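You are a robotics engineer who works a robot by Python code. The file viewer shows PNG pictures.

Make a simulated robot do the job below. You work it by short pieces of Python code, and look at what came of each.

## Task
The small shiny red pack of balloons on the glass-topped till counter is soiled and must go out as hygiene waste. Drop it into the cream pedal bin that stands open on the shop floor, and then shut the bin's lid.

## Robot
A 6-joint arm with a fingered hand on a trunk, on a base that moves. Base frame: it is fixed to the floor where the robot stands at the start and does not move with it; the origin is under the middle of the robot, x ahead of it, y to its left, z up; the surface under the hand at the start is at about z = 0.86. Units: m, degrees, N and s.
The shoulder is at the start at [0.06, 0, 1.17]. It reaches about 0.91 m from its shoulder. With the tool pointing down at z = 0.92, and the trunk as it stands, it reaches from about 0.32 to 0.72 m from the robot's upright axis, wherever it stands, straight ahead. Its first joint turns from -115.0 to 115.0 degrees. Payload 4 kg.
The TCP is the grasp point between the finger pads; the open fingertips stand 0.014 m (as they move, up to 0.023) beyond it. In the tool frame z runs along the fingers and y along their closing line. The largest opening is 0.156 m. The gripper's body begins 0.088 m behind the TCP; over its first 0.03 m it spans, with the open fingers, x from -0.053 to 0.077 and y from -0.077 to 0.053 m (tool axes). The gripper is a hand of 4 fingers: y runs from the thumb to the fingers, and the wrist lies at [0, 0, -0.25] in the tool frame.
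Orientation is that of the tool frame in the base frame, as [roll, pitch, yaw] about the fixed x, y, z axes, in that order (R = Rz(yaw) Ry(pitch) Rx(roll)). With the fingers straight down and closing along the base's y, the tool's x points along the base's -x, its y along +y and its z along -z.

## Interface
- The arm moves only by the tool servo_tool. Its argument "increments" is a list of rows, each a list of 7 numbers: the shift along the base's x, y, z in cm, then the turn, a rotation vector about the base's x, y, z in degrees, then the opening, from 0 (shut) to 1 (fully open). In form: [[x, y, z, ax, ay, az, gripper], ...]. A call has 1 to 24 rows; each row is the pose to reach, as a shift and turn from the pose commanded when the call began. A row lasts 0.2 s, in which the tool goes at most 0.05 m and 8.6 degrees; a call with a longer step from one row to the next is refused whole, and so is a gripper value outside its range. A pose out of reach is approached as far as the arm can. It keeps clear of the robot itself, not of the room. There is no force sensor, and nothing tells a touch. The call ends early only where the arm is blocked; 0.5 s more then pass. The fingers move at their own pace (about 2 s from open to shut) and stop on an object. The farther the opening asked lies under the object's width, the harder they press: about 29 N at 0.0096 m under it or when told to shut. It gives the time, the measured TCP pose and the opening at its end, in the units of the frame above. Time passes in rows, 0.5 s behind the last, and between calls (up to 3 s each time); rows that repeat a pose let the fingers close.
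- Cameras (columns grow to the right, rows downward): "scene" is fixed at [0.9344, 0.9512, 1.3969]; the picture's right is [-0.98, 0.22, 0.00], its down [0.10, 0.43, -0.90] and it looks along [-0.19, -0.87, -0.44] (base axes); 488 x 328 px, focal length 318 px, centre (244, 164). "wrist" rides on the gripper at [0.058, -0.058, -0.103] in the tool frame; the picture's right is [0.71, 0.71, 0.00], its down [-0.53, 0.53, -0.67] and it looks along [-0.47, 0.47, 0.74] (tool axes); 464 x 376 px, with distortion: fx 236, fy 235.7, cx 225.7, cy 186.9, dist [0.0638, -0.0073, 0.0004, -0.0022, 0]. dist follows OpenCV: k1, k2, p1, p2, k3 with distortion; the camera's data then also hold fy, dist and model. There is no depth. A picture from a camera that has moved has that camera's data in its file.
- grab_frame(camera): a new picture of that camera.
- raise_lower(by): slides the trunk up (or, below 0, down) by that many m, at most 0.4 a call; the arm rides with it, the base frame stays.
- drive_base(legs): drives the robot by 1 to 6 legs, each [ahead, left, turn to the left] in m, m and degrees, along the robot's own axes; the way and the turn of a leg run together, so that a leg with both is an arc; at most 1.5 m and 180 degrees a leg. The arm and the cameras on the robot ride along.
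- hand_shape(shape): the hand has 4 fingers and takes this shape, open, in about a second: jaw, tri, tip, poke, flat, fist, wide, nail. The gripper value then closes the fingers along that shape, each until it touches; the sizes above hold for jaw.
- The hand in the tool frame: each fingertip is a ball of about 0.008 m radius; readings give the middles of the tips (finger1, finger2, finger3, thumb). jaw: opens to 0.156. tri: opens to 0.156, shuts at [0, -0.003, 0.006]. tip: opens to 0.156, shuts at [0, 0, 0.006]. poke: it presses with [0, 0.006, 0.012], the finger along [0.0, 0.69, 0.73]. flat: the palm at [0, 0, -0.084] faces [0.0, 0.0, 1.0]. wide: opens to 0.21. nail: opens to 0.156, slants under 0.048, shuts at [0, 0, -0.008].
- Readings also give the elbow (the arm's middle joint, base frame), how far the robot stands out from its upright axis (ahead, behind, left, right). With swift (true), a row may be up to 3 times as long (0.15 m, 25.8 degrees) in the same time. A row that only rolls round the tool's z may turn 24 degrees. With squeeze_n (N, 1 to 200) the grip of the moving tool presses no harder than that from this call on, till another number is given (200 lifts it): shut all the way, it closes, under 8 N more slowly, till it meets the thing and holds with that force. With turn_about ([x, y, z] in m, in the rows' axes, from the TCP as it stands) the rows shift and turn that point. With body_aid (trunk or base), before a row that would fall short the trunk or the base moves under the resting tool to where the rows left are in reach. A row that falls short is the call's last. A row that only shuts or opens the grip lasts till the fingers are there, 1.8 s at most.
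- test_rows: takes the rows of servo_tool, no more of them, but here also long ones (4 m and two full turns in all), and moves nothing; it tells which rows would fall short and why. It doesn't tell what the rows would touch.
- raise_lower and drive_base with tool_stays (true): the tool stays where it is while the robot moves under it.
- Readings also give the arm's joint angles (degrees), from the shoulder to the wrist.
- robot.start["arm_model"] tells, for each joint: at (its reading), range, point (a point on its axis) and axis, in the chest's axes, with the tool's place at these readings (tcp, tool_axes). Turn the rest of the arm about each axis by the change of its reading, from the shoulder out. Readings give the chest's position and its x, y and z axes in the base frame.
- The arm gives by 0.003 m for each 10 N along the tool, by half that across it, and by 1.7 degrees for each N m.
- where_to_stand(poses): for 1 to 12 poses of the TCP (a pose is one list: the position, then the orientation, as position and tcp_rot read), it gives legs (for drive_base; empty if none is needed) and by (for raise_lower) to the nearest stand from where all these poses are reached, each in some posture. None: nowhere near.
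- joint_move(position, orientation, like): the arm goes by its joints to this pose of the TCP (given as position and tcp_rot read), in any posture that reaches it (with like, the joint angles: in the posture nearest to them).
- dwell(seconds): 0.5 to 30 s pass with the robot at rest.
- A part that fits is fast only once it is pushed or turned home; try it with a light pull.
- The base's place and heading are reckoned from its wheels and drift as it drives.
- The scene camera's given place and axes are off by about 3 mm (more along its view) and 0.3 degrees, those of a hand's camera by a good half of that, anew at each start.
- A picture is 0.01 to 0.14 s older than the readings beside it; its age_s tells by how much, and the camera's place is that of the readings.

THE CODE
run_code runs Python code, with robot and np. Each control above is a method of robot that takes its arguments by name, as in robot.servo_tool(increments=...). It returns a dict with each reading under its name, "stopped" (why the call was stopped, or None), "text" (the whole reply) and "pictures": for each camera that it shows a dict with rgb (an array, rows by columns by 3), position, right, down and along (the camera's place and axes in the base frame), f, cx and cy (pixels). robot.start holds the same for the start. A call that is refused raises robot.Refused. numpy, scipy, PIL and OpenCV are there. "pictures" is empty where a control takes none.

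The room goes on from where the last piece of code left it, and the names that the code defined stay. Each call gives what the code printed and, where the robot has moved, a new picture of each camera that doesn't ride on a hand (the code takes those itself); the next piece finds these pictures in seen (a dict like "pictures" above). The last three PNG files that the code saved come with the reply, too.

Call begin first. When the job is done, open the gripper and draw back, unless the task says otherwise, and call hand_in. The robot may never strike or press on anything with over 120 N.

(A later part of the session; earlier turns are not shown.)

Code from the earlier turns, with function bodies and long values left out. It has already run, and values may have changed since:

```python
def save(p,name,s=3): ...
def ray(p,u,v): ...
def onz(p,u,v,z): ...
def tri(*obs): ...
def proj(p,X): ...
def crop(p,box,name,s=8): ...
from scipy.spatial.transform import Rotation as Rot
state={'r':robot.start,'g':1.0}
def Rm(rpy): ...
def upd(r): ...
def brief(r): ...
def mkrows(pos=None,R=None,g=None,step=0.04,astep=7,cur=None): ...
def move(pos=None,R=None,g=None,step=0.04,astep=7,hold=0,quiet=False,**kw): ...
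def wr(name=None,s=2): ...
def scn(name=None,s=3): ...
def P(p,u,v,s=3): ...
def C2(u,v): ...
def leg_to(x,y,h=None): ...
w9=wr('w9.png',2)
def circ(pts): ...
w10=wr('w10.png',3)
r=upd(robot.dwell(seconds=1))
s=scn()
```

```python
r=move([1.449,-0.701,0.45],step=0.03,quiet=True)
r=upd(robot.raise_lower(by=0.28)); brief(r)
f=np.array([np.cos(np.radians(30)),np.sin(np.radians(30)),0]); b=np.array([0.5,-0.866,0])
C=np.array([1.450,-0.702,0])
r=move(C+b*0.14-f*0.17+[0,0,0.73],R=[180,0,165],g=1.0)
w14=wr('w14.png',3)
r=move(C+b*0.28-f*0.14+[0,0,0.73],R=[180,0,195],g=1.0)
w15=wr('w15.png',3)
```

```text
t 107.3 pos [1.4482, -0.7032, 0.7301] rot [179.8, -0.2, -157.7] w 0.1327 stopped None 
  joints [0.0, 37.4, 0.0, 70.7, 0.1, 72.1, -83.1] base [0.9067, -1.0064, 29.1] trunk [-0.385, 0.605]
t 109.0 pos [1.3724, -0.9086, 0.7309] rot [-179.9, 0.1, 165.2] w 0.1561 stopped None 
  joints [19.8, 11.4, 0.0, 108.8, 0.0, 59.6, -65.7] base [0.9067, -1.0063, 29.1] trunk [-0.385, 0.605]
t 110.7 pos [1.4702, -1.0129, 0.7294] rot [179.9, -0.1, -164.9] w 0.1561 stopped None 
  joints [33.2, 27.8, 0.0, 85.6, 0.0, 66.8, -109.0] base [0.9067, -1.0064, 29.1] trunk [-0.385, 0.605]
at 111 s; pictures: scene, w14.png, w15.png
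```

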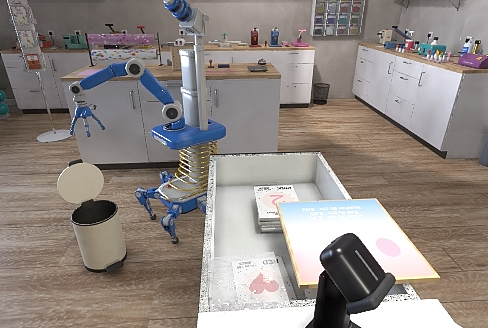

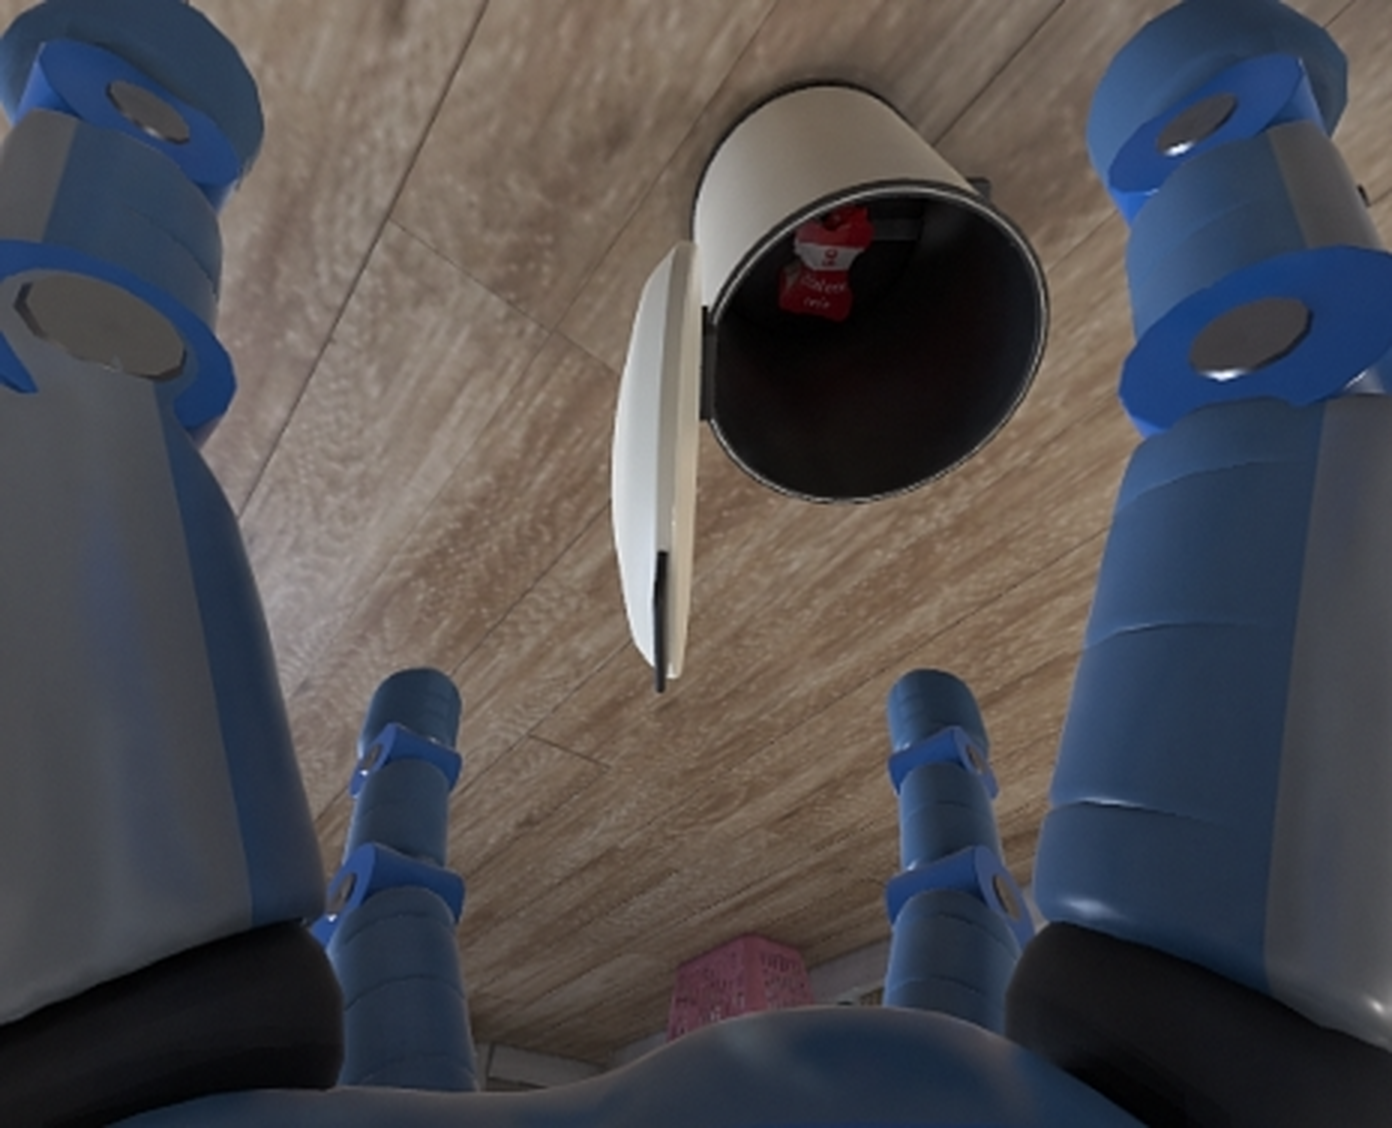

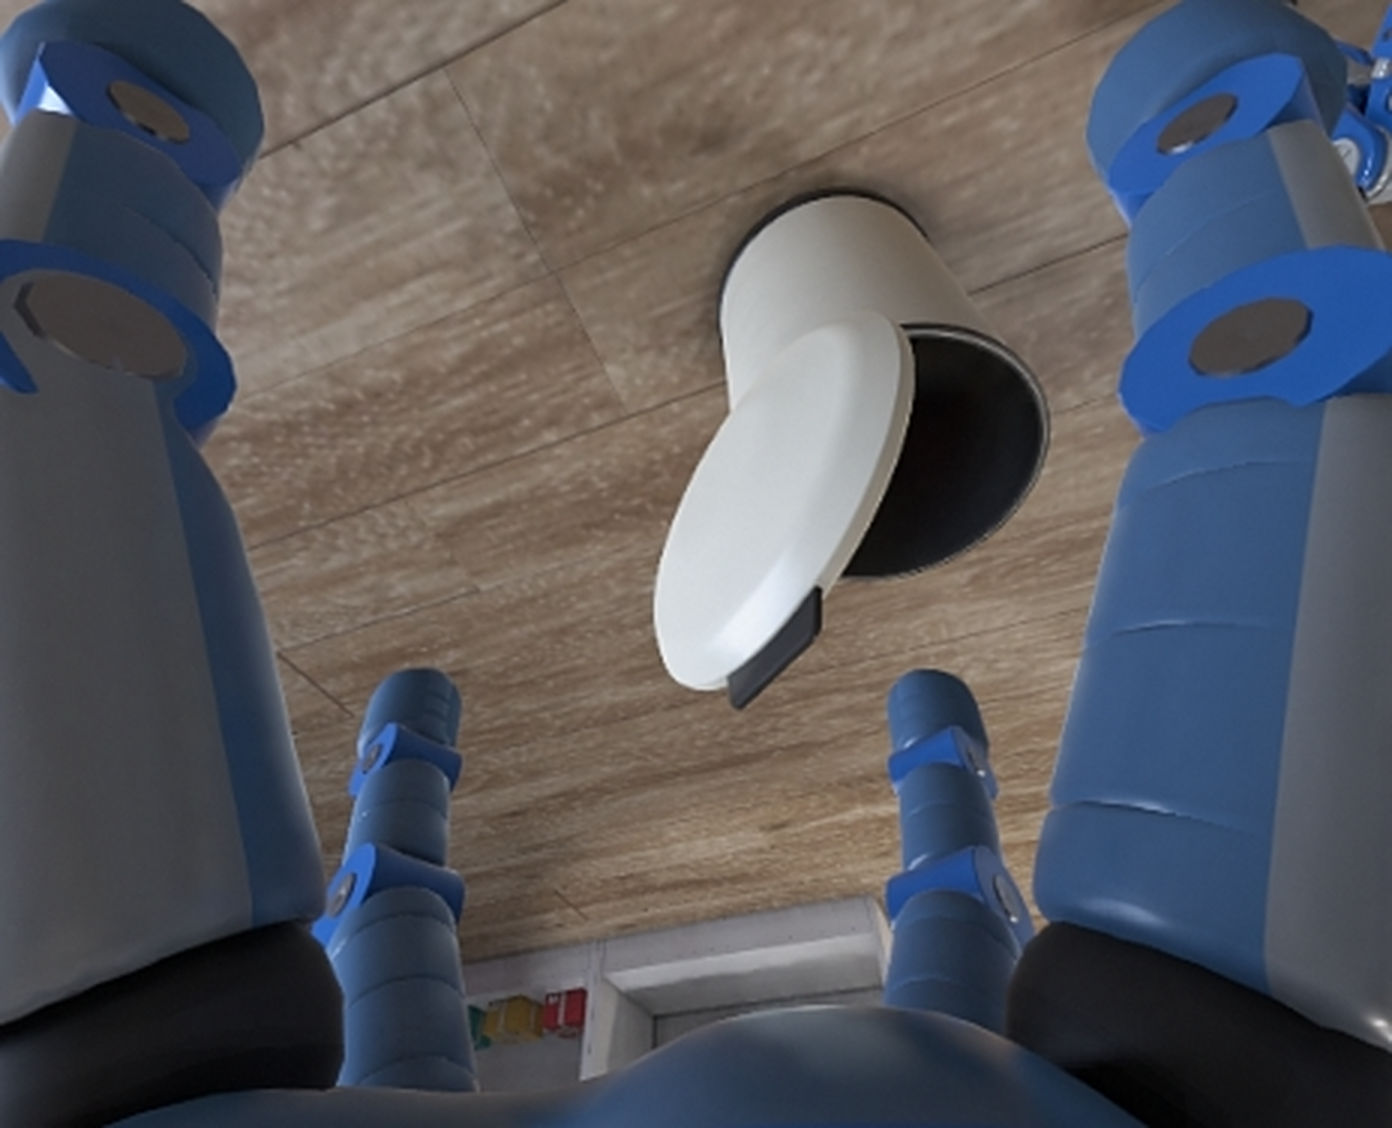

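```python
def loc(x): d=np.array(x)-C; return np.array([d@f,d@b,d[2]])
for n,o in dict(tabfar=(P(w14,660,690),P(w15,738,708),P(w10,58,320)),tabnear=(P(w14,658,600),P(w15,820,632),P(w10,88,150)),tabnearroot=(P(w14,662,552),P(w15,819,588),P(w10,148,121)),hfar=(P(w14,706,419),P(w10,373,178)),hnear=(P(w14,706,308),P(w10,425,65))).items():
    x,e=tri(*o); print(n,x,loc(x),e)
print(circ([onz(*P(w14,u,v),0.33) for u,v in [(740,465),(840,503),(950,468),(1047,320),(1020,230),(900,181),(790,222),(730,285)]]))
# lid silhouette on plane f=0
for u,v in [(612,470),(620,580),(620,380),(657,560),(692,560)]:
    o,d=ray(*P(w14,u,v)); t=-((o-C)@f)/(d@f); print((u,v),loc(o+t*d))
```

```text
tabfar [ 1.5476 -0.8184  0.6186] [0.0263 0.1496 0.6186] [0.0014, 0.0005, 0.001]
tabnear [ 1.491  -0.851   0.6205] [-0.039   0.1496  0.6205] [0.0016, 0.0012, 0.0009]
tabnearroot [ 1.4867 -0.8518  0.5944] [-0.0431  0.1481  0.5944] [0.0014, 0.0007, 0.0008]
hfar [ 1.5275 -0.7958  0.3771] [0.0203 0.12   0.3771] [0.0015, 0.0015]
hnear [ 1.4745 -0.8289  0.3354] [-0.0422  0.1221  0.3354] [0.0041, 0.0041]
(array([ 1.4504, -0.6958]), np.float64(0.1266974790317345), np.float64(0.0009405380266801261))
(612, 470) [-0.      0.1804  0.4698]
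(620, 580) [-0.      0.1694  0.5685]
(620, 380) [0.     0.1824 0.3547]
(657, 560) [-0.      0.1508  0.5529]
(692, 560) [-0.      0.1322  0.5528]
at 111 s; pictures: none, as the robot has not moved
```

```python
Z=np.array([0,0,1.]); H=C+b*0.125+Z*0.338-f*0.005
def lidpose(th,s=0.195,n=0.058):
    a=np.radians(th); al=-np.cos(a)*b+np.sin(a)*Z; nn=np.sin(a)*b+np.cos(a)*Z
    tilt=max(0,th)*0.52; lean=22*min(1,max(0,th)/90)
    R=Rot.from_rotvec(f*tilt,degrees=True)*Rot.from_rotvec(b*lean,degrees=True)*Rm([180,0,165])
    return H+s*al+n*nn,R
def rowsto(poses,g):
    r=state['r']; p0=np.array(r['position']); R0=Rm(r['tcp_rot'])
    return [list(map(float,list((p-p0)*100)+list((R*R0.inv()).as_rotvec(degrees=True))+[g])) for p,R in poses]
p,R=lidpose(93,n=0.10); print(p,R.apply([0,0,1])@np.array([f,b,Z]).T)
r=upd(robot.servo_tool(increments=[[0,0,0,0,0,0,0.0]],squeeze_n=30)); state['g']=0.0; brief(r); print(r['fingertips'])
poses=[(p+Z*0.15,R),(p,R)]+[lidpose(t) for t in range(93,-1,-10)]
print(robot.test_rows(increments=rowsto(poses,0.0))['text'])
```

```text
[ 1.5632 -0.9081  0.5275] [ 0.3746 -0.6929 -0.6161]
t 116.3 pos [1.4699, -1.0114, 0.7288] rot [180.0, -0.1, -164.9] w 0.0071 stopped None 
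  joints [33.0, 27.6, 0.0, 85.9, 0.0, 66.6, -108.8] base [0.9067, -1.0064, 29.1] trunk [-0.385, 0.605]
[[0.011, 0.0005, 0.0069], [0.0005, 0.0111, 0.0064], [-0.0112, 0.0001, 0.0072], [0.0, -0.0133, 0.0058]]
every row is in reach
fingertips at the last pose, as now bent (base frame): [[1.402, -0.646, 0.4], [1.414, -0.639, 0.4], [1.421, -0.652, 0.4], [1.409, -0.661, 0.4]]
at 116 s; pictures: scene
```

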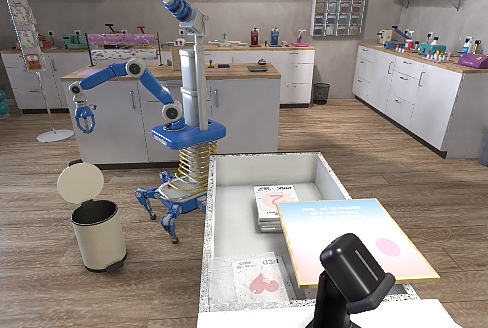

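```python
p,R=lidpose(93,n=0.11)
r=move(p+Z*0.16,R,quiet=True)
r=move(p,R,step=0.025,hold=1); print(loc(r['position']),r['elbow'])
w16=wr('w16.png',2)
s=scn(); crop(s,(30,100,170,285),'c1.png',6)
```

```text
t 120.8 pos [1.5698, -0.9162, 0.5271] rot [131.0, -20.8, 164.6] w 0.0001 stopped None 
  joints [41.8, 82.7, 0.0, 38.6, 50.8, 81.3, -96.3] base [0.9067, -1.0064, 29.1] trunk [-0.385, 0.605]
[-0.0034  0.2454  0.5271] [1.2666, -1.0429, 0.8329]
at 121 s; pictures: scene, w16.png, c1.png
```

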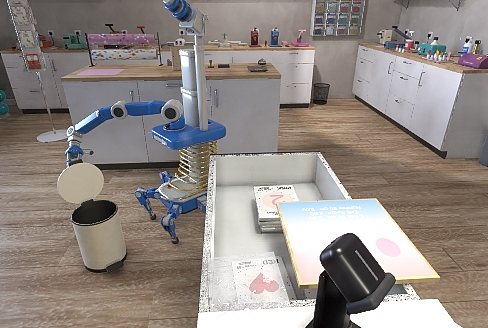

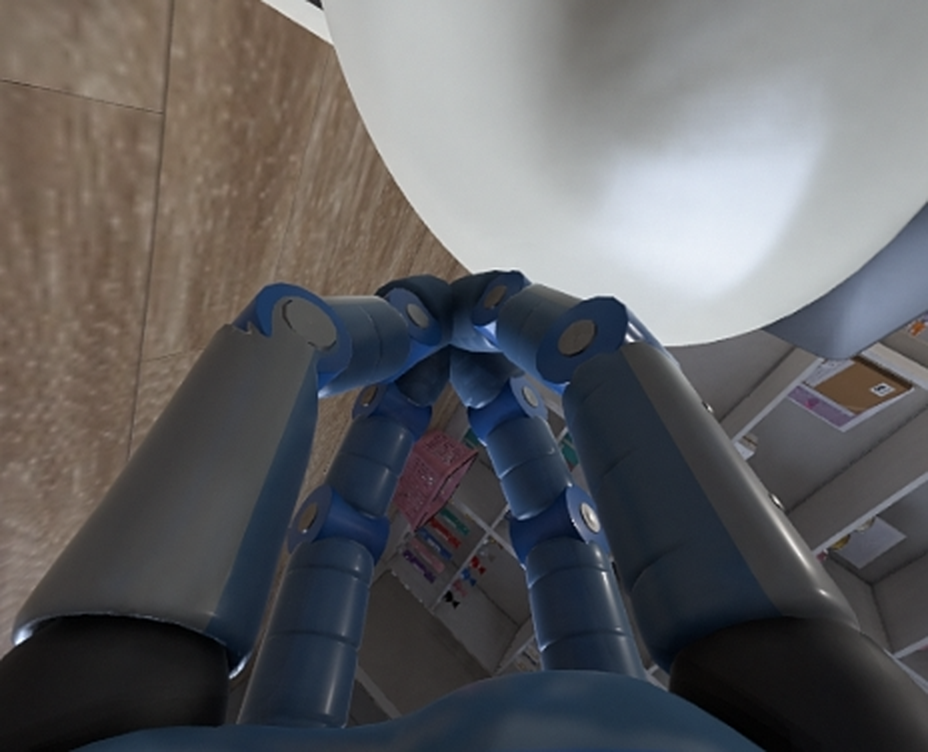

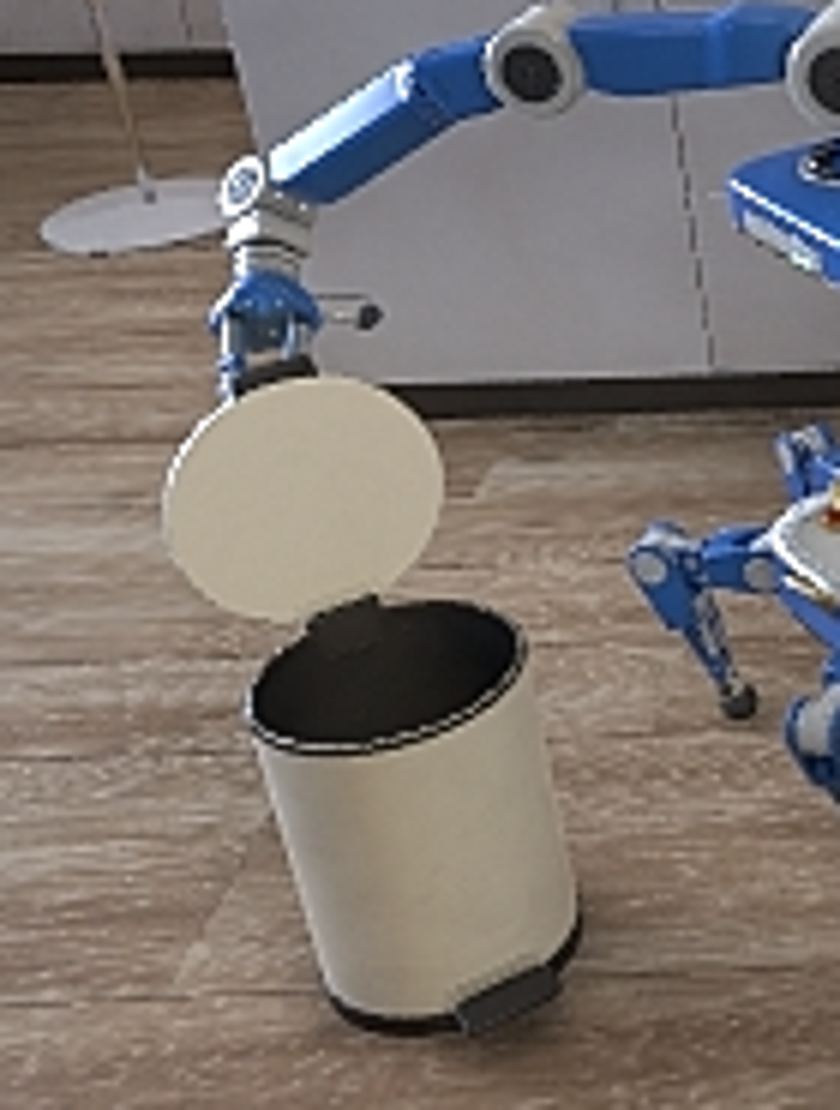

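```python
poses=[lidpose(93,n=n) for n in (0.095,0.08,0.07,0.06)]+[lidpose(t) for t in np.arange(91,78,-2)]
r=upd(robot.servo_tool(increments=rowsto(poses,0.0))); brief(r); print(loc(r['position']))
w17=wr('w17.png',2)
s=scn(); crop(s,(30,100,170,285),'c1.png',6)
```

```text
t 123.4 pos [1.5161, -0.8297, 0.5404] rot [138.2, -16.6, 164.1] w 0.0001 stopped None 
  joints [32.0, 62.0, 0.0, 73.3, 52.1, 62.0, -103.3] base [0.9067, -1.0064, 29.1] trunk [-0.385, 0.605]
[-0.0066  0.1436  0.5404]
at 123 s; pictures: scene, w17.png, c1.png
```

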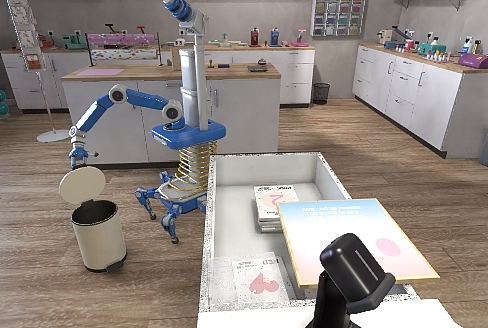

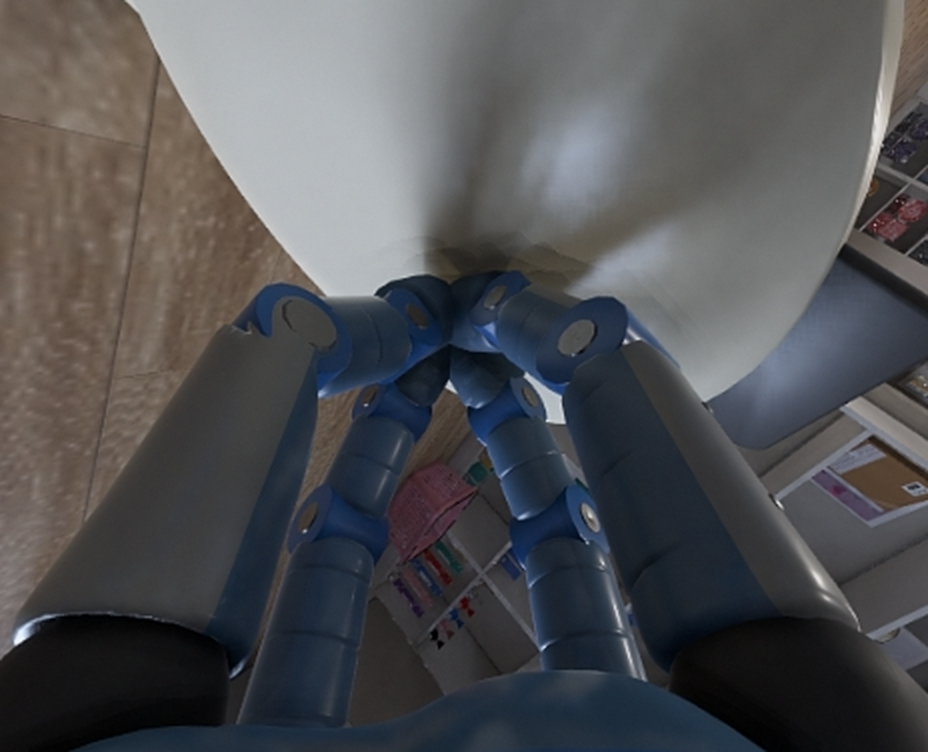

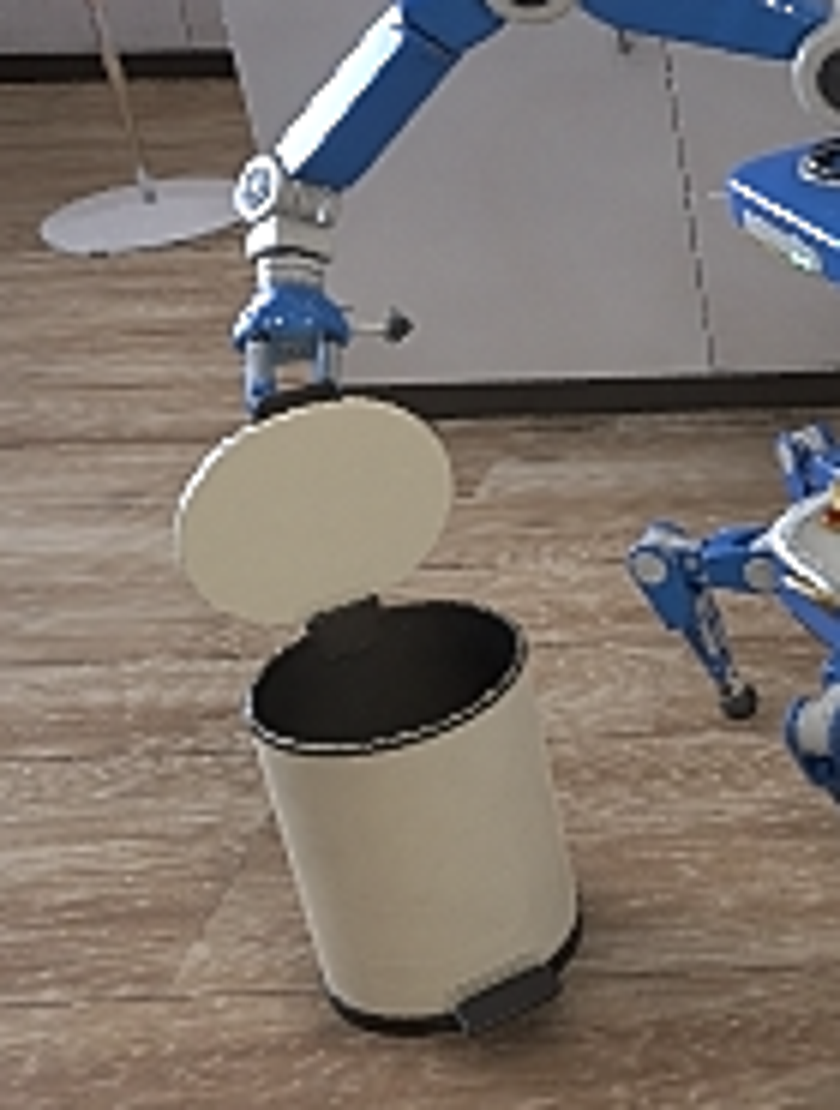

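```python
poses=[lidpose(t) for t in np.arange(77,44,-2)]
r=upd(robot.servo_tool(increments=rowsto(poses,0.0))); brief(r); print(loc(r['position']))
w18=wr('w18.png',2)
s=scn(); crop(s,(30,100,170,285),'c1.png',6)
```

```text
t 127.2 pos [1.4603, -0.7269, 0.5168] rot [155.8, -9.0, 164.7] w 0.0001 stopped None 
  joints [13.8, 53.7, 0.0, 85.3, 38.8, 42.5, -86.7] base [0.9067, -1.0064, 29.1] trunk [-0.385, 0.605]
[-0.0035  0.0267  0.5168]
at 127 s; pictures: scene, w18.png, c1.png
```

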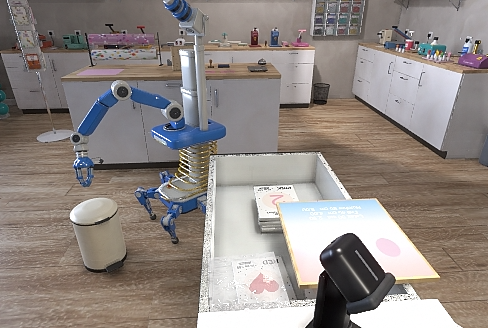

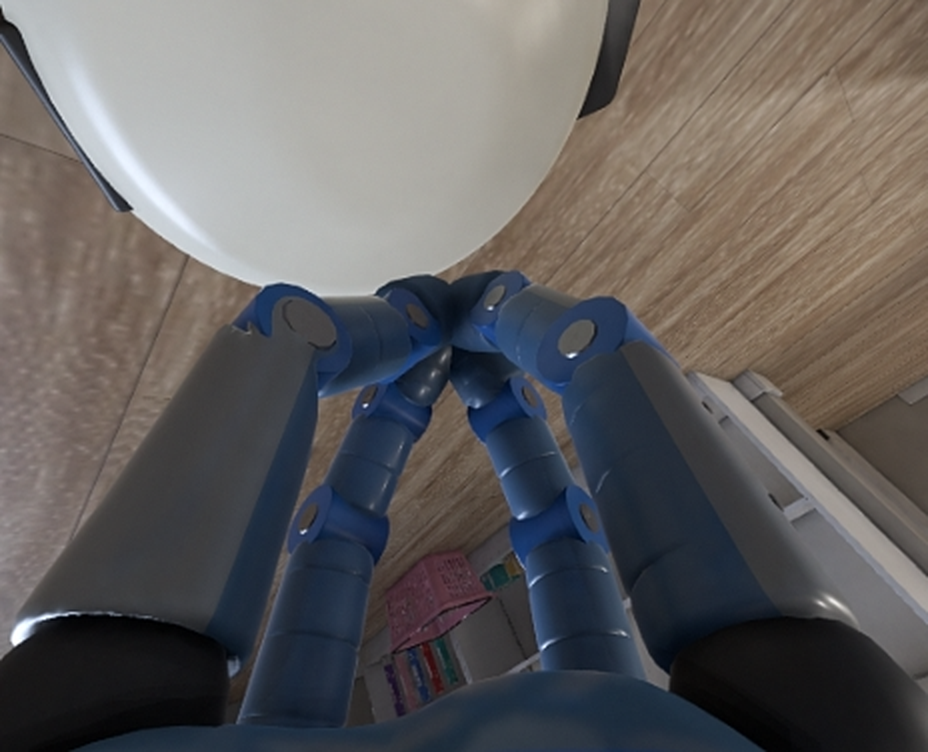

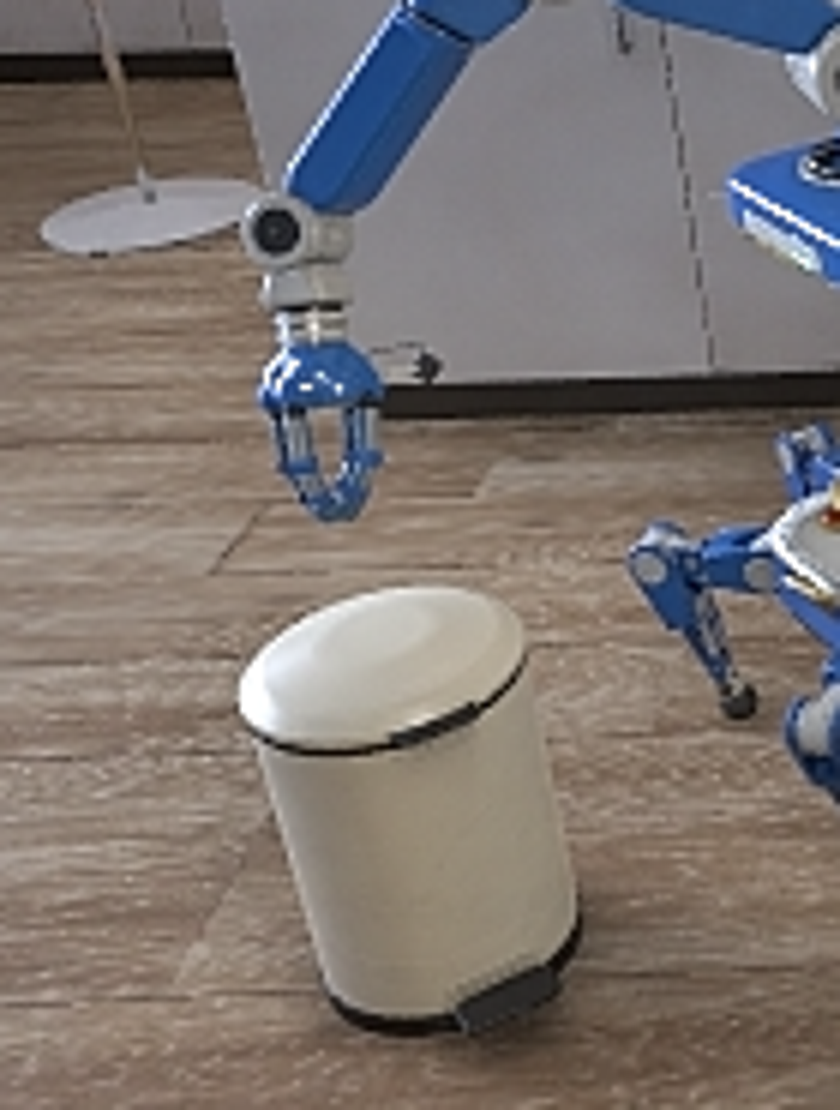

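```python
r=move(np.array(r['position'])+Z*0.06,g=1.0,quiet=True)
R=Rot.from_rotvec(b*25,degrees=True)*Rm([180,0,165])
r=move(C-f*0.2-b*0.05+Z*0.55,R,hold=3); print(r['elbow'])
w19=wr('w19.png',3)
s=scn(); crop(s,(50,180,150,285),'c1.png',9)
```

```text
t 130.2 pos [1.2883, -0.7561, 0.5571] rot [161.3, 12.3, 162.8] w 0.1549 stopped None 
  joints [-2.7, 21.4, 0.0, 138.2, 116.4, 3.5, -158.6] base [0.9067, -1.0064, 29.1] trunk [-0.385, 0.605]
[1.0861, -0.9009, 1.1064]
at 130 s; pictures: scene, w19.png, c1.png
```

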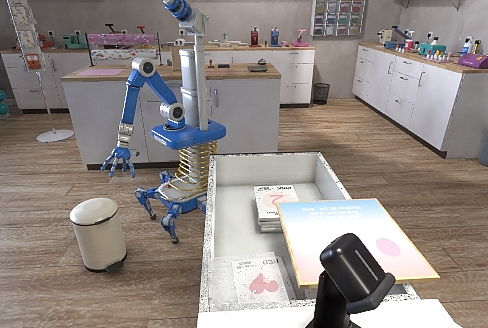

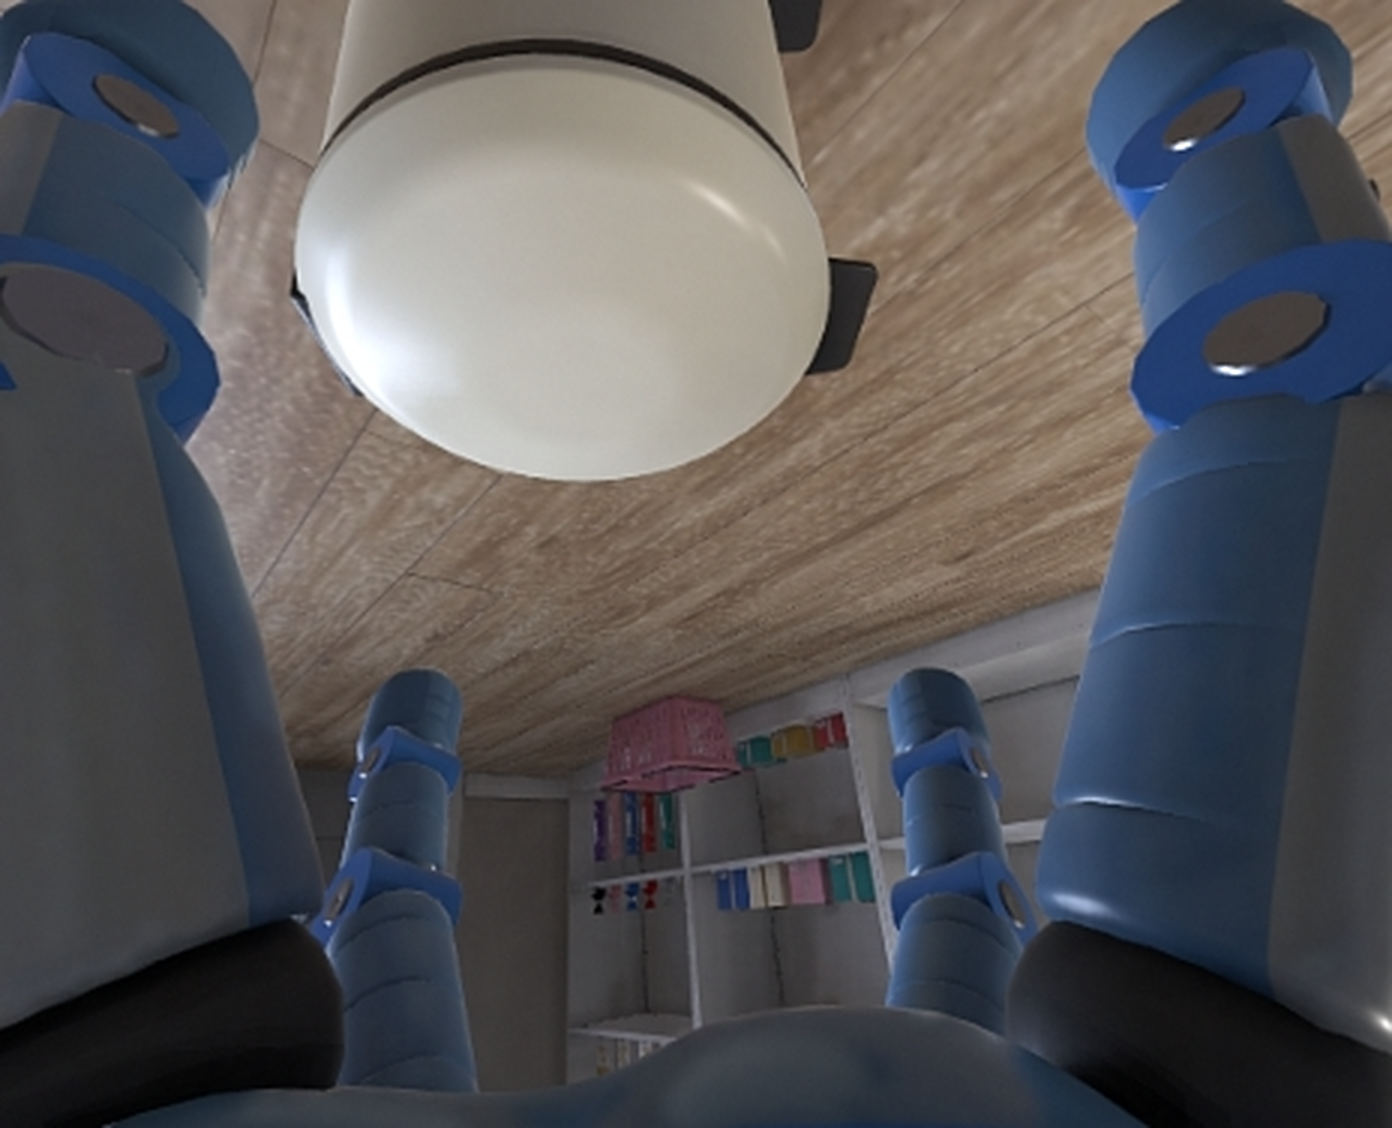

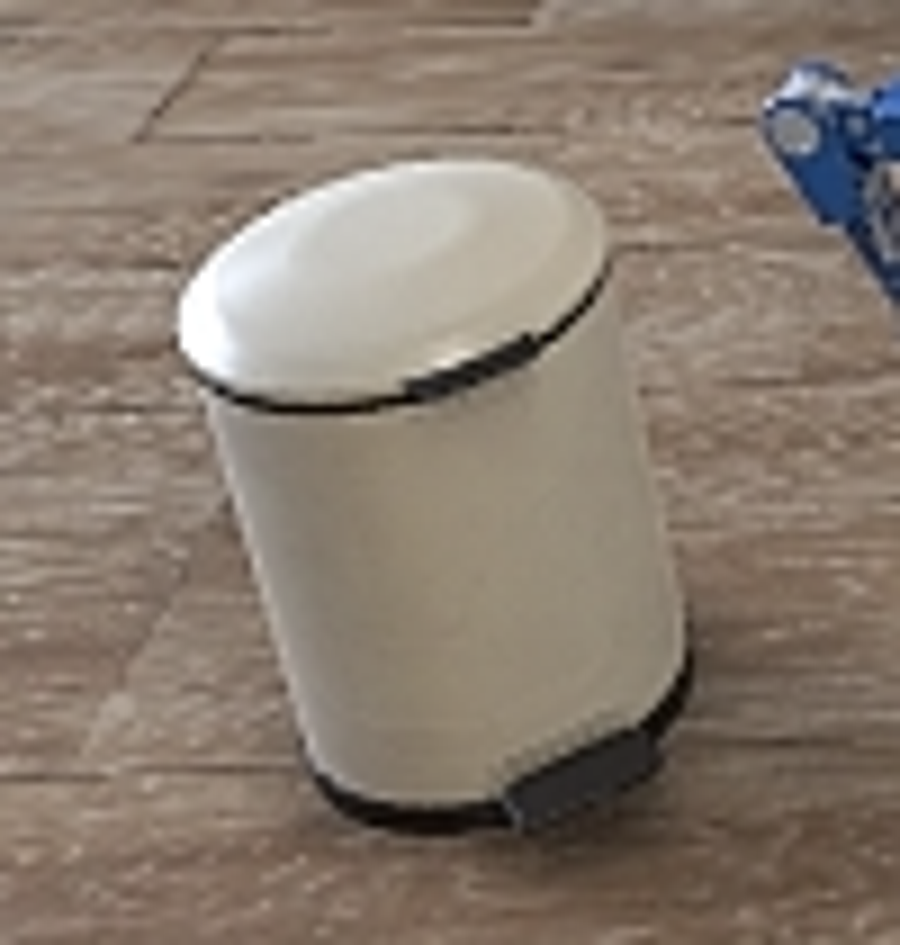

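```python
r=upd(robot.raise_lower(by=0.3)); brief(r)
r=upd(robot.dwell(seconds=2))
s=scn('scene.png'); w20=wr('w20.png',2)
```

```text
t 134.3 pos [1.2891, -0.7555, 0.8564] rot [161.3, 12.5, 162.8] w 0.1549 stopped None 
  joints [-2.8, 20.9, 0.0, 138.3, 113.1, 3.4, -155.3] base [0.9067, -1.0064, 29.1] trunk [-0.683, 0.307]
at 136 s; pictures: scene, scene.png, w20.png
```

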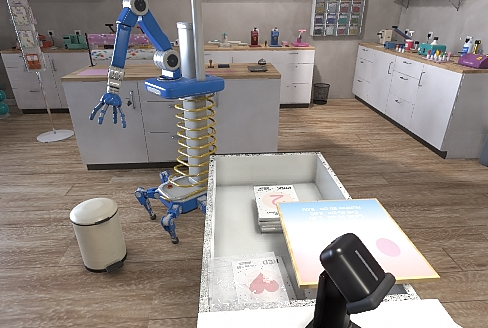

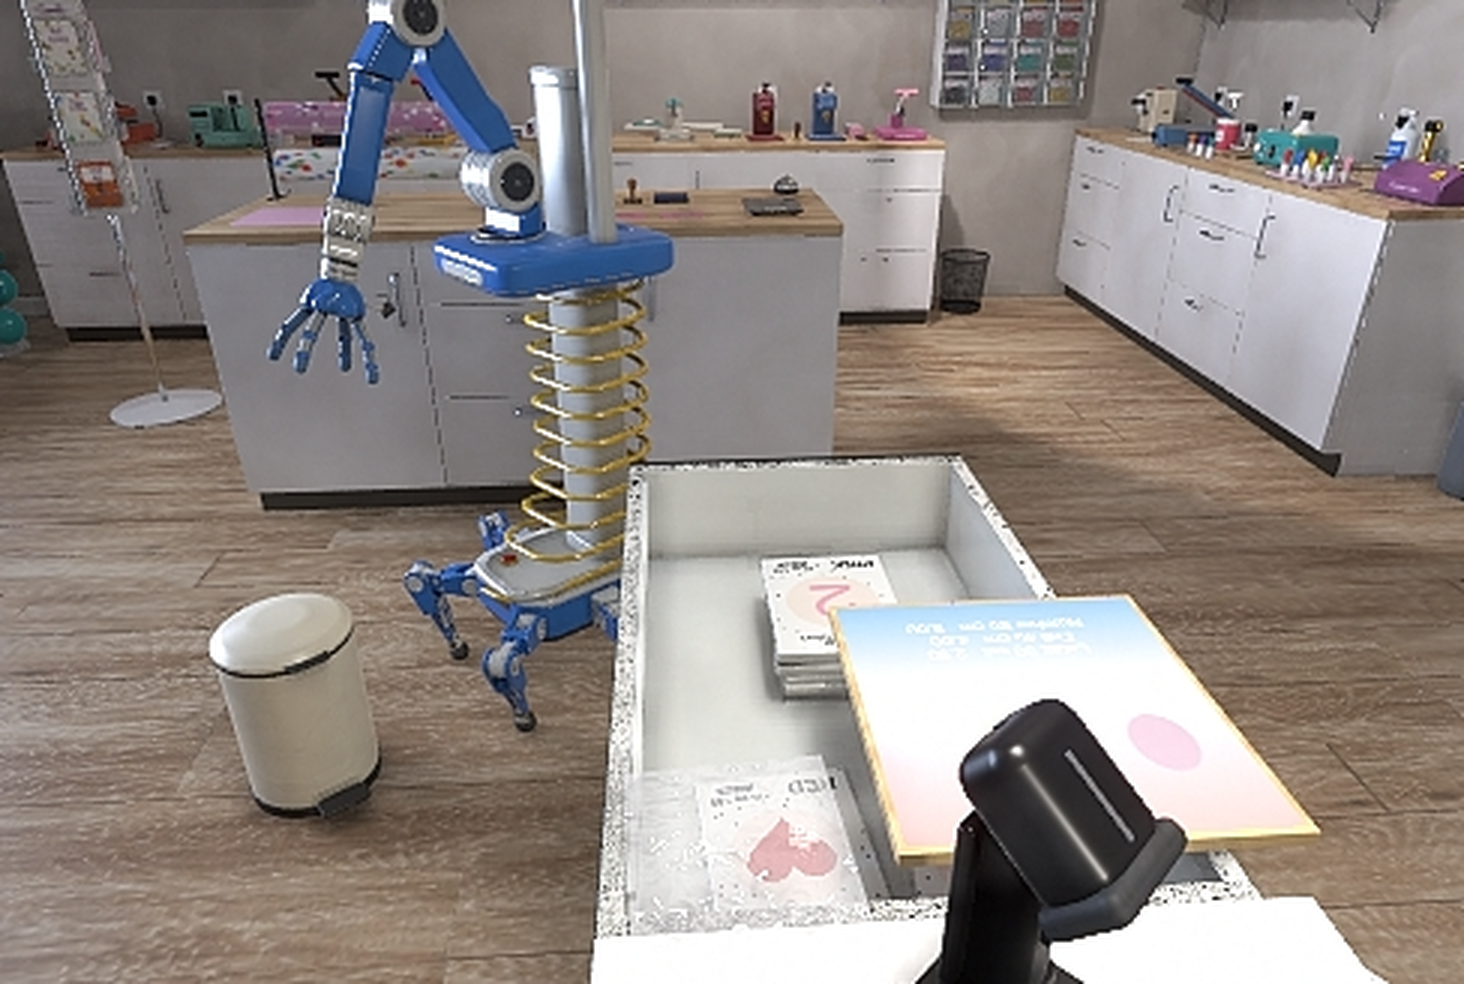

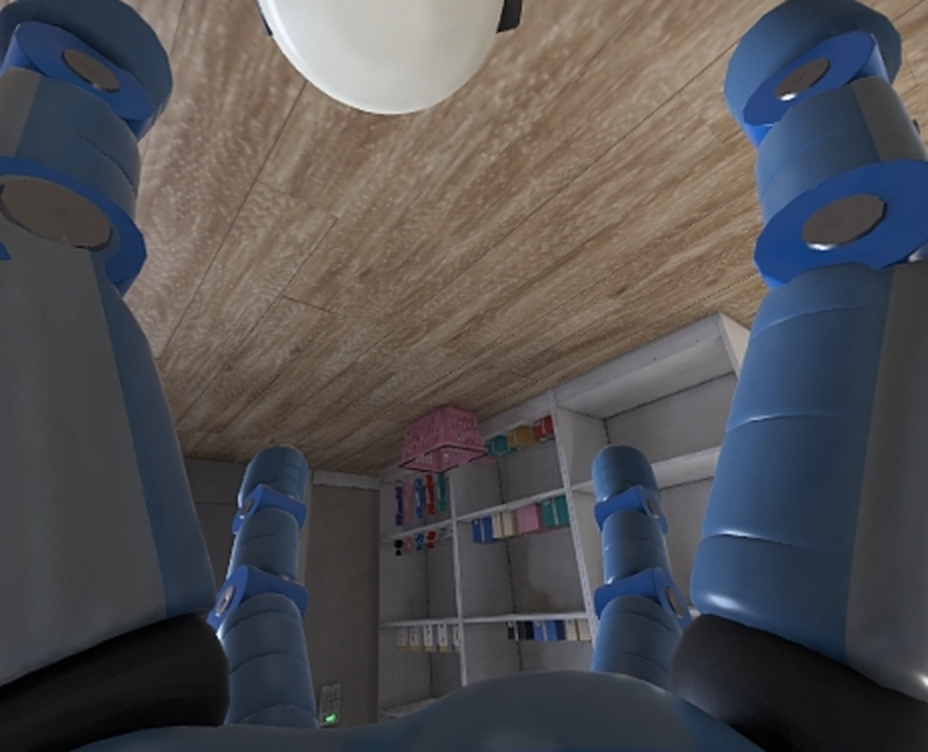

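Request:
hand_in()

```text
Handed in.
```

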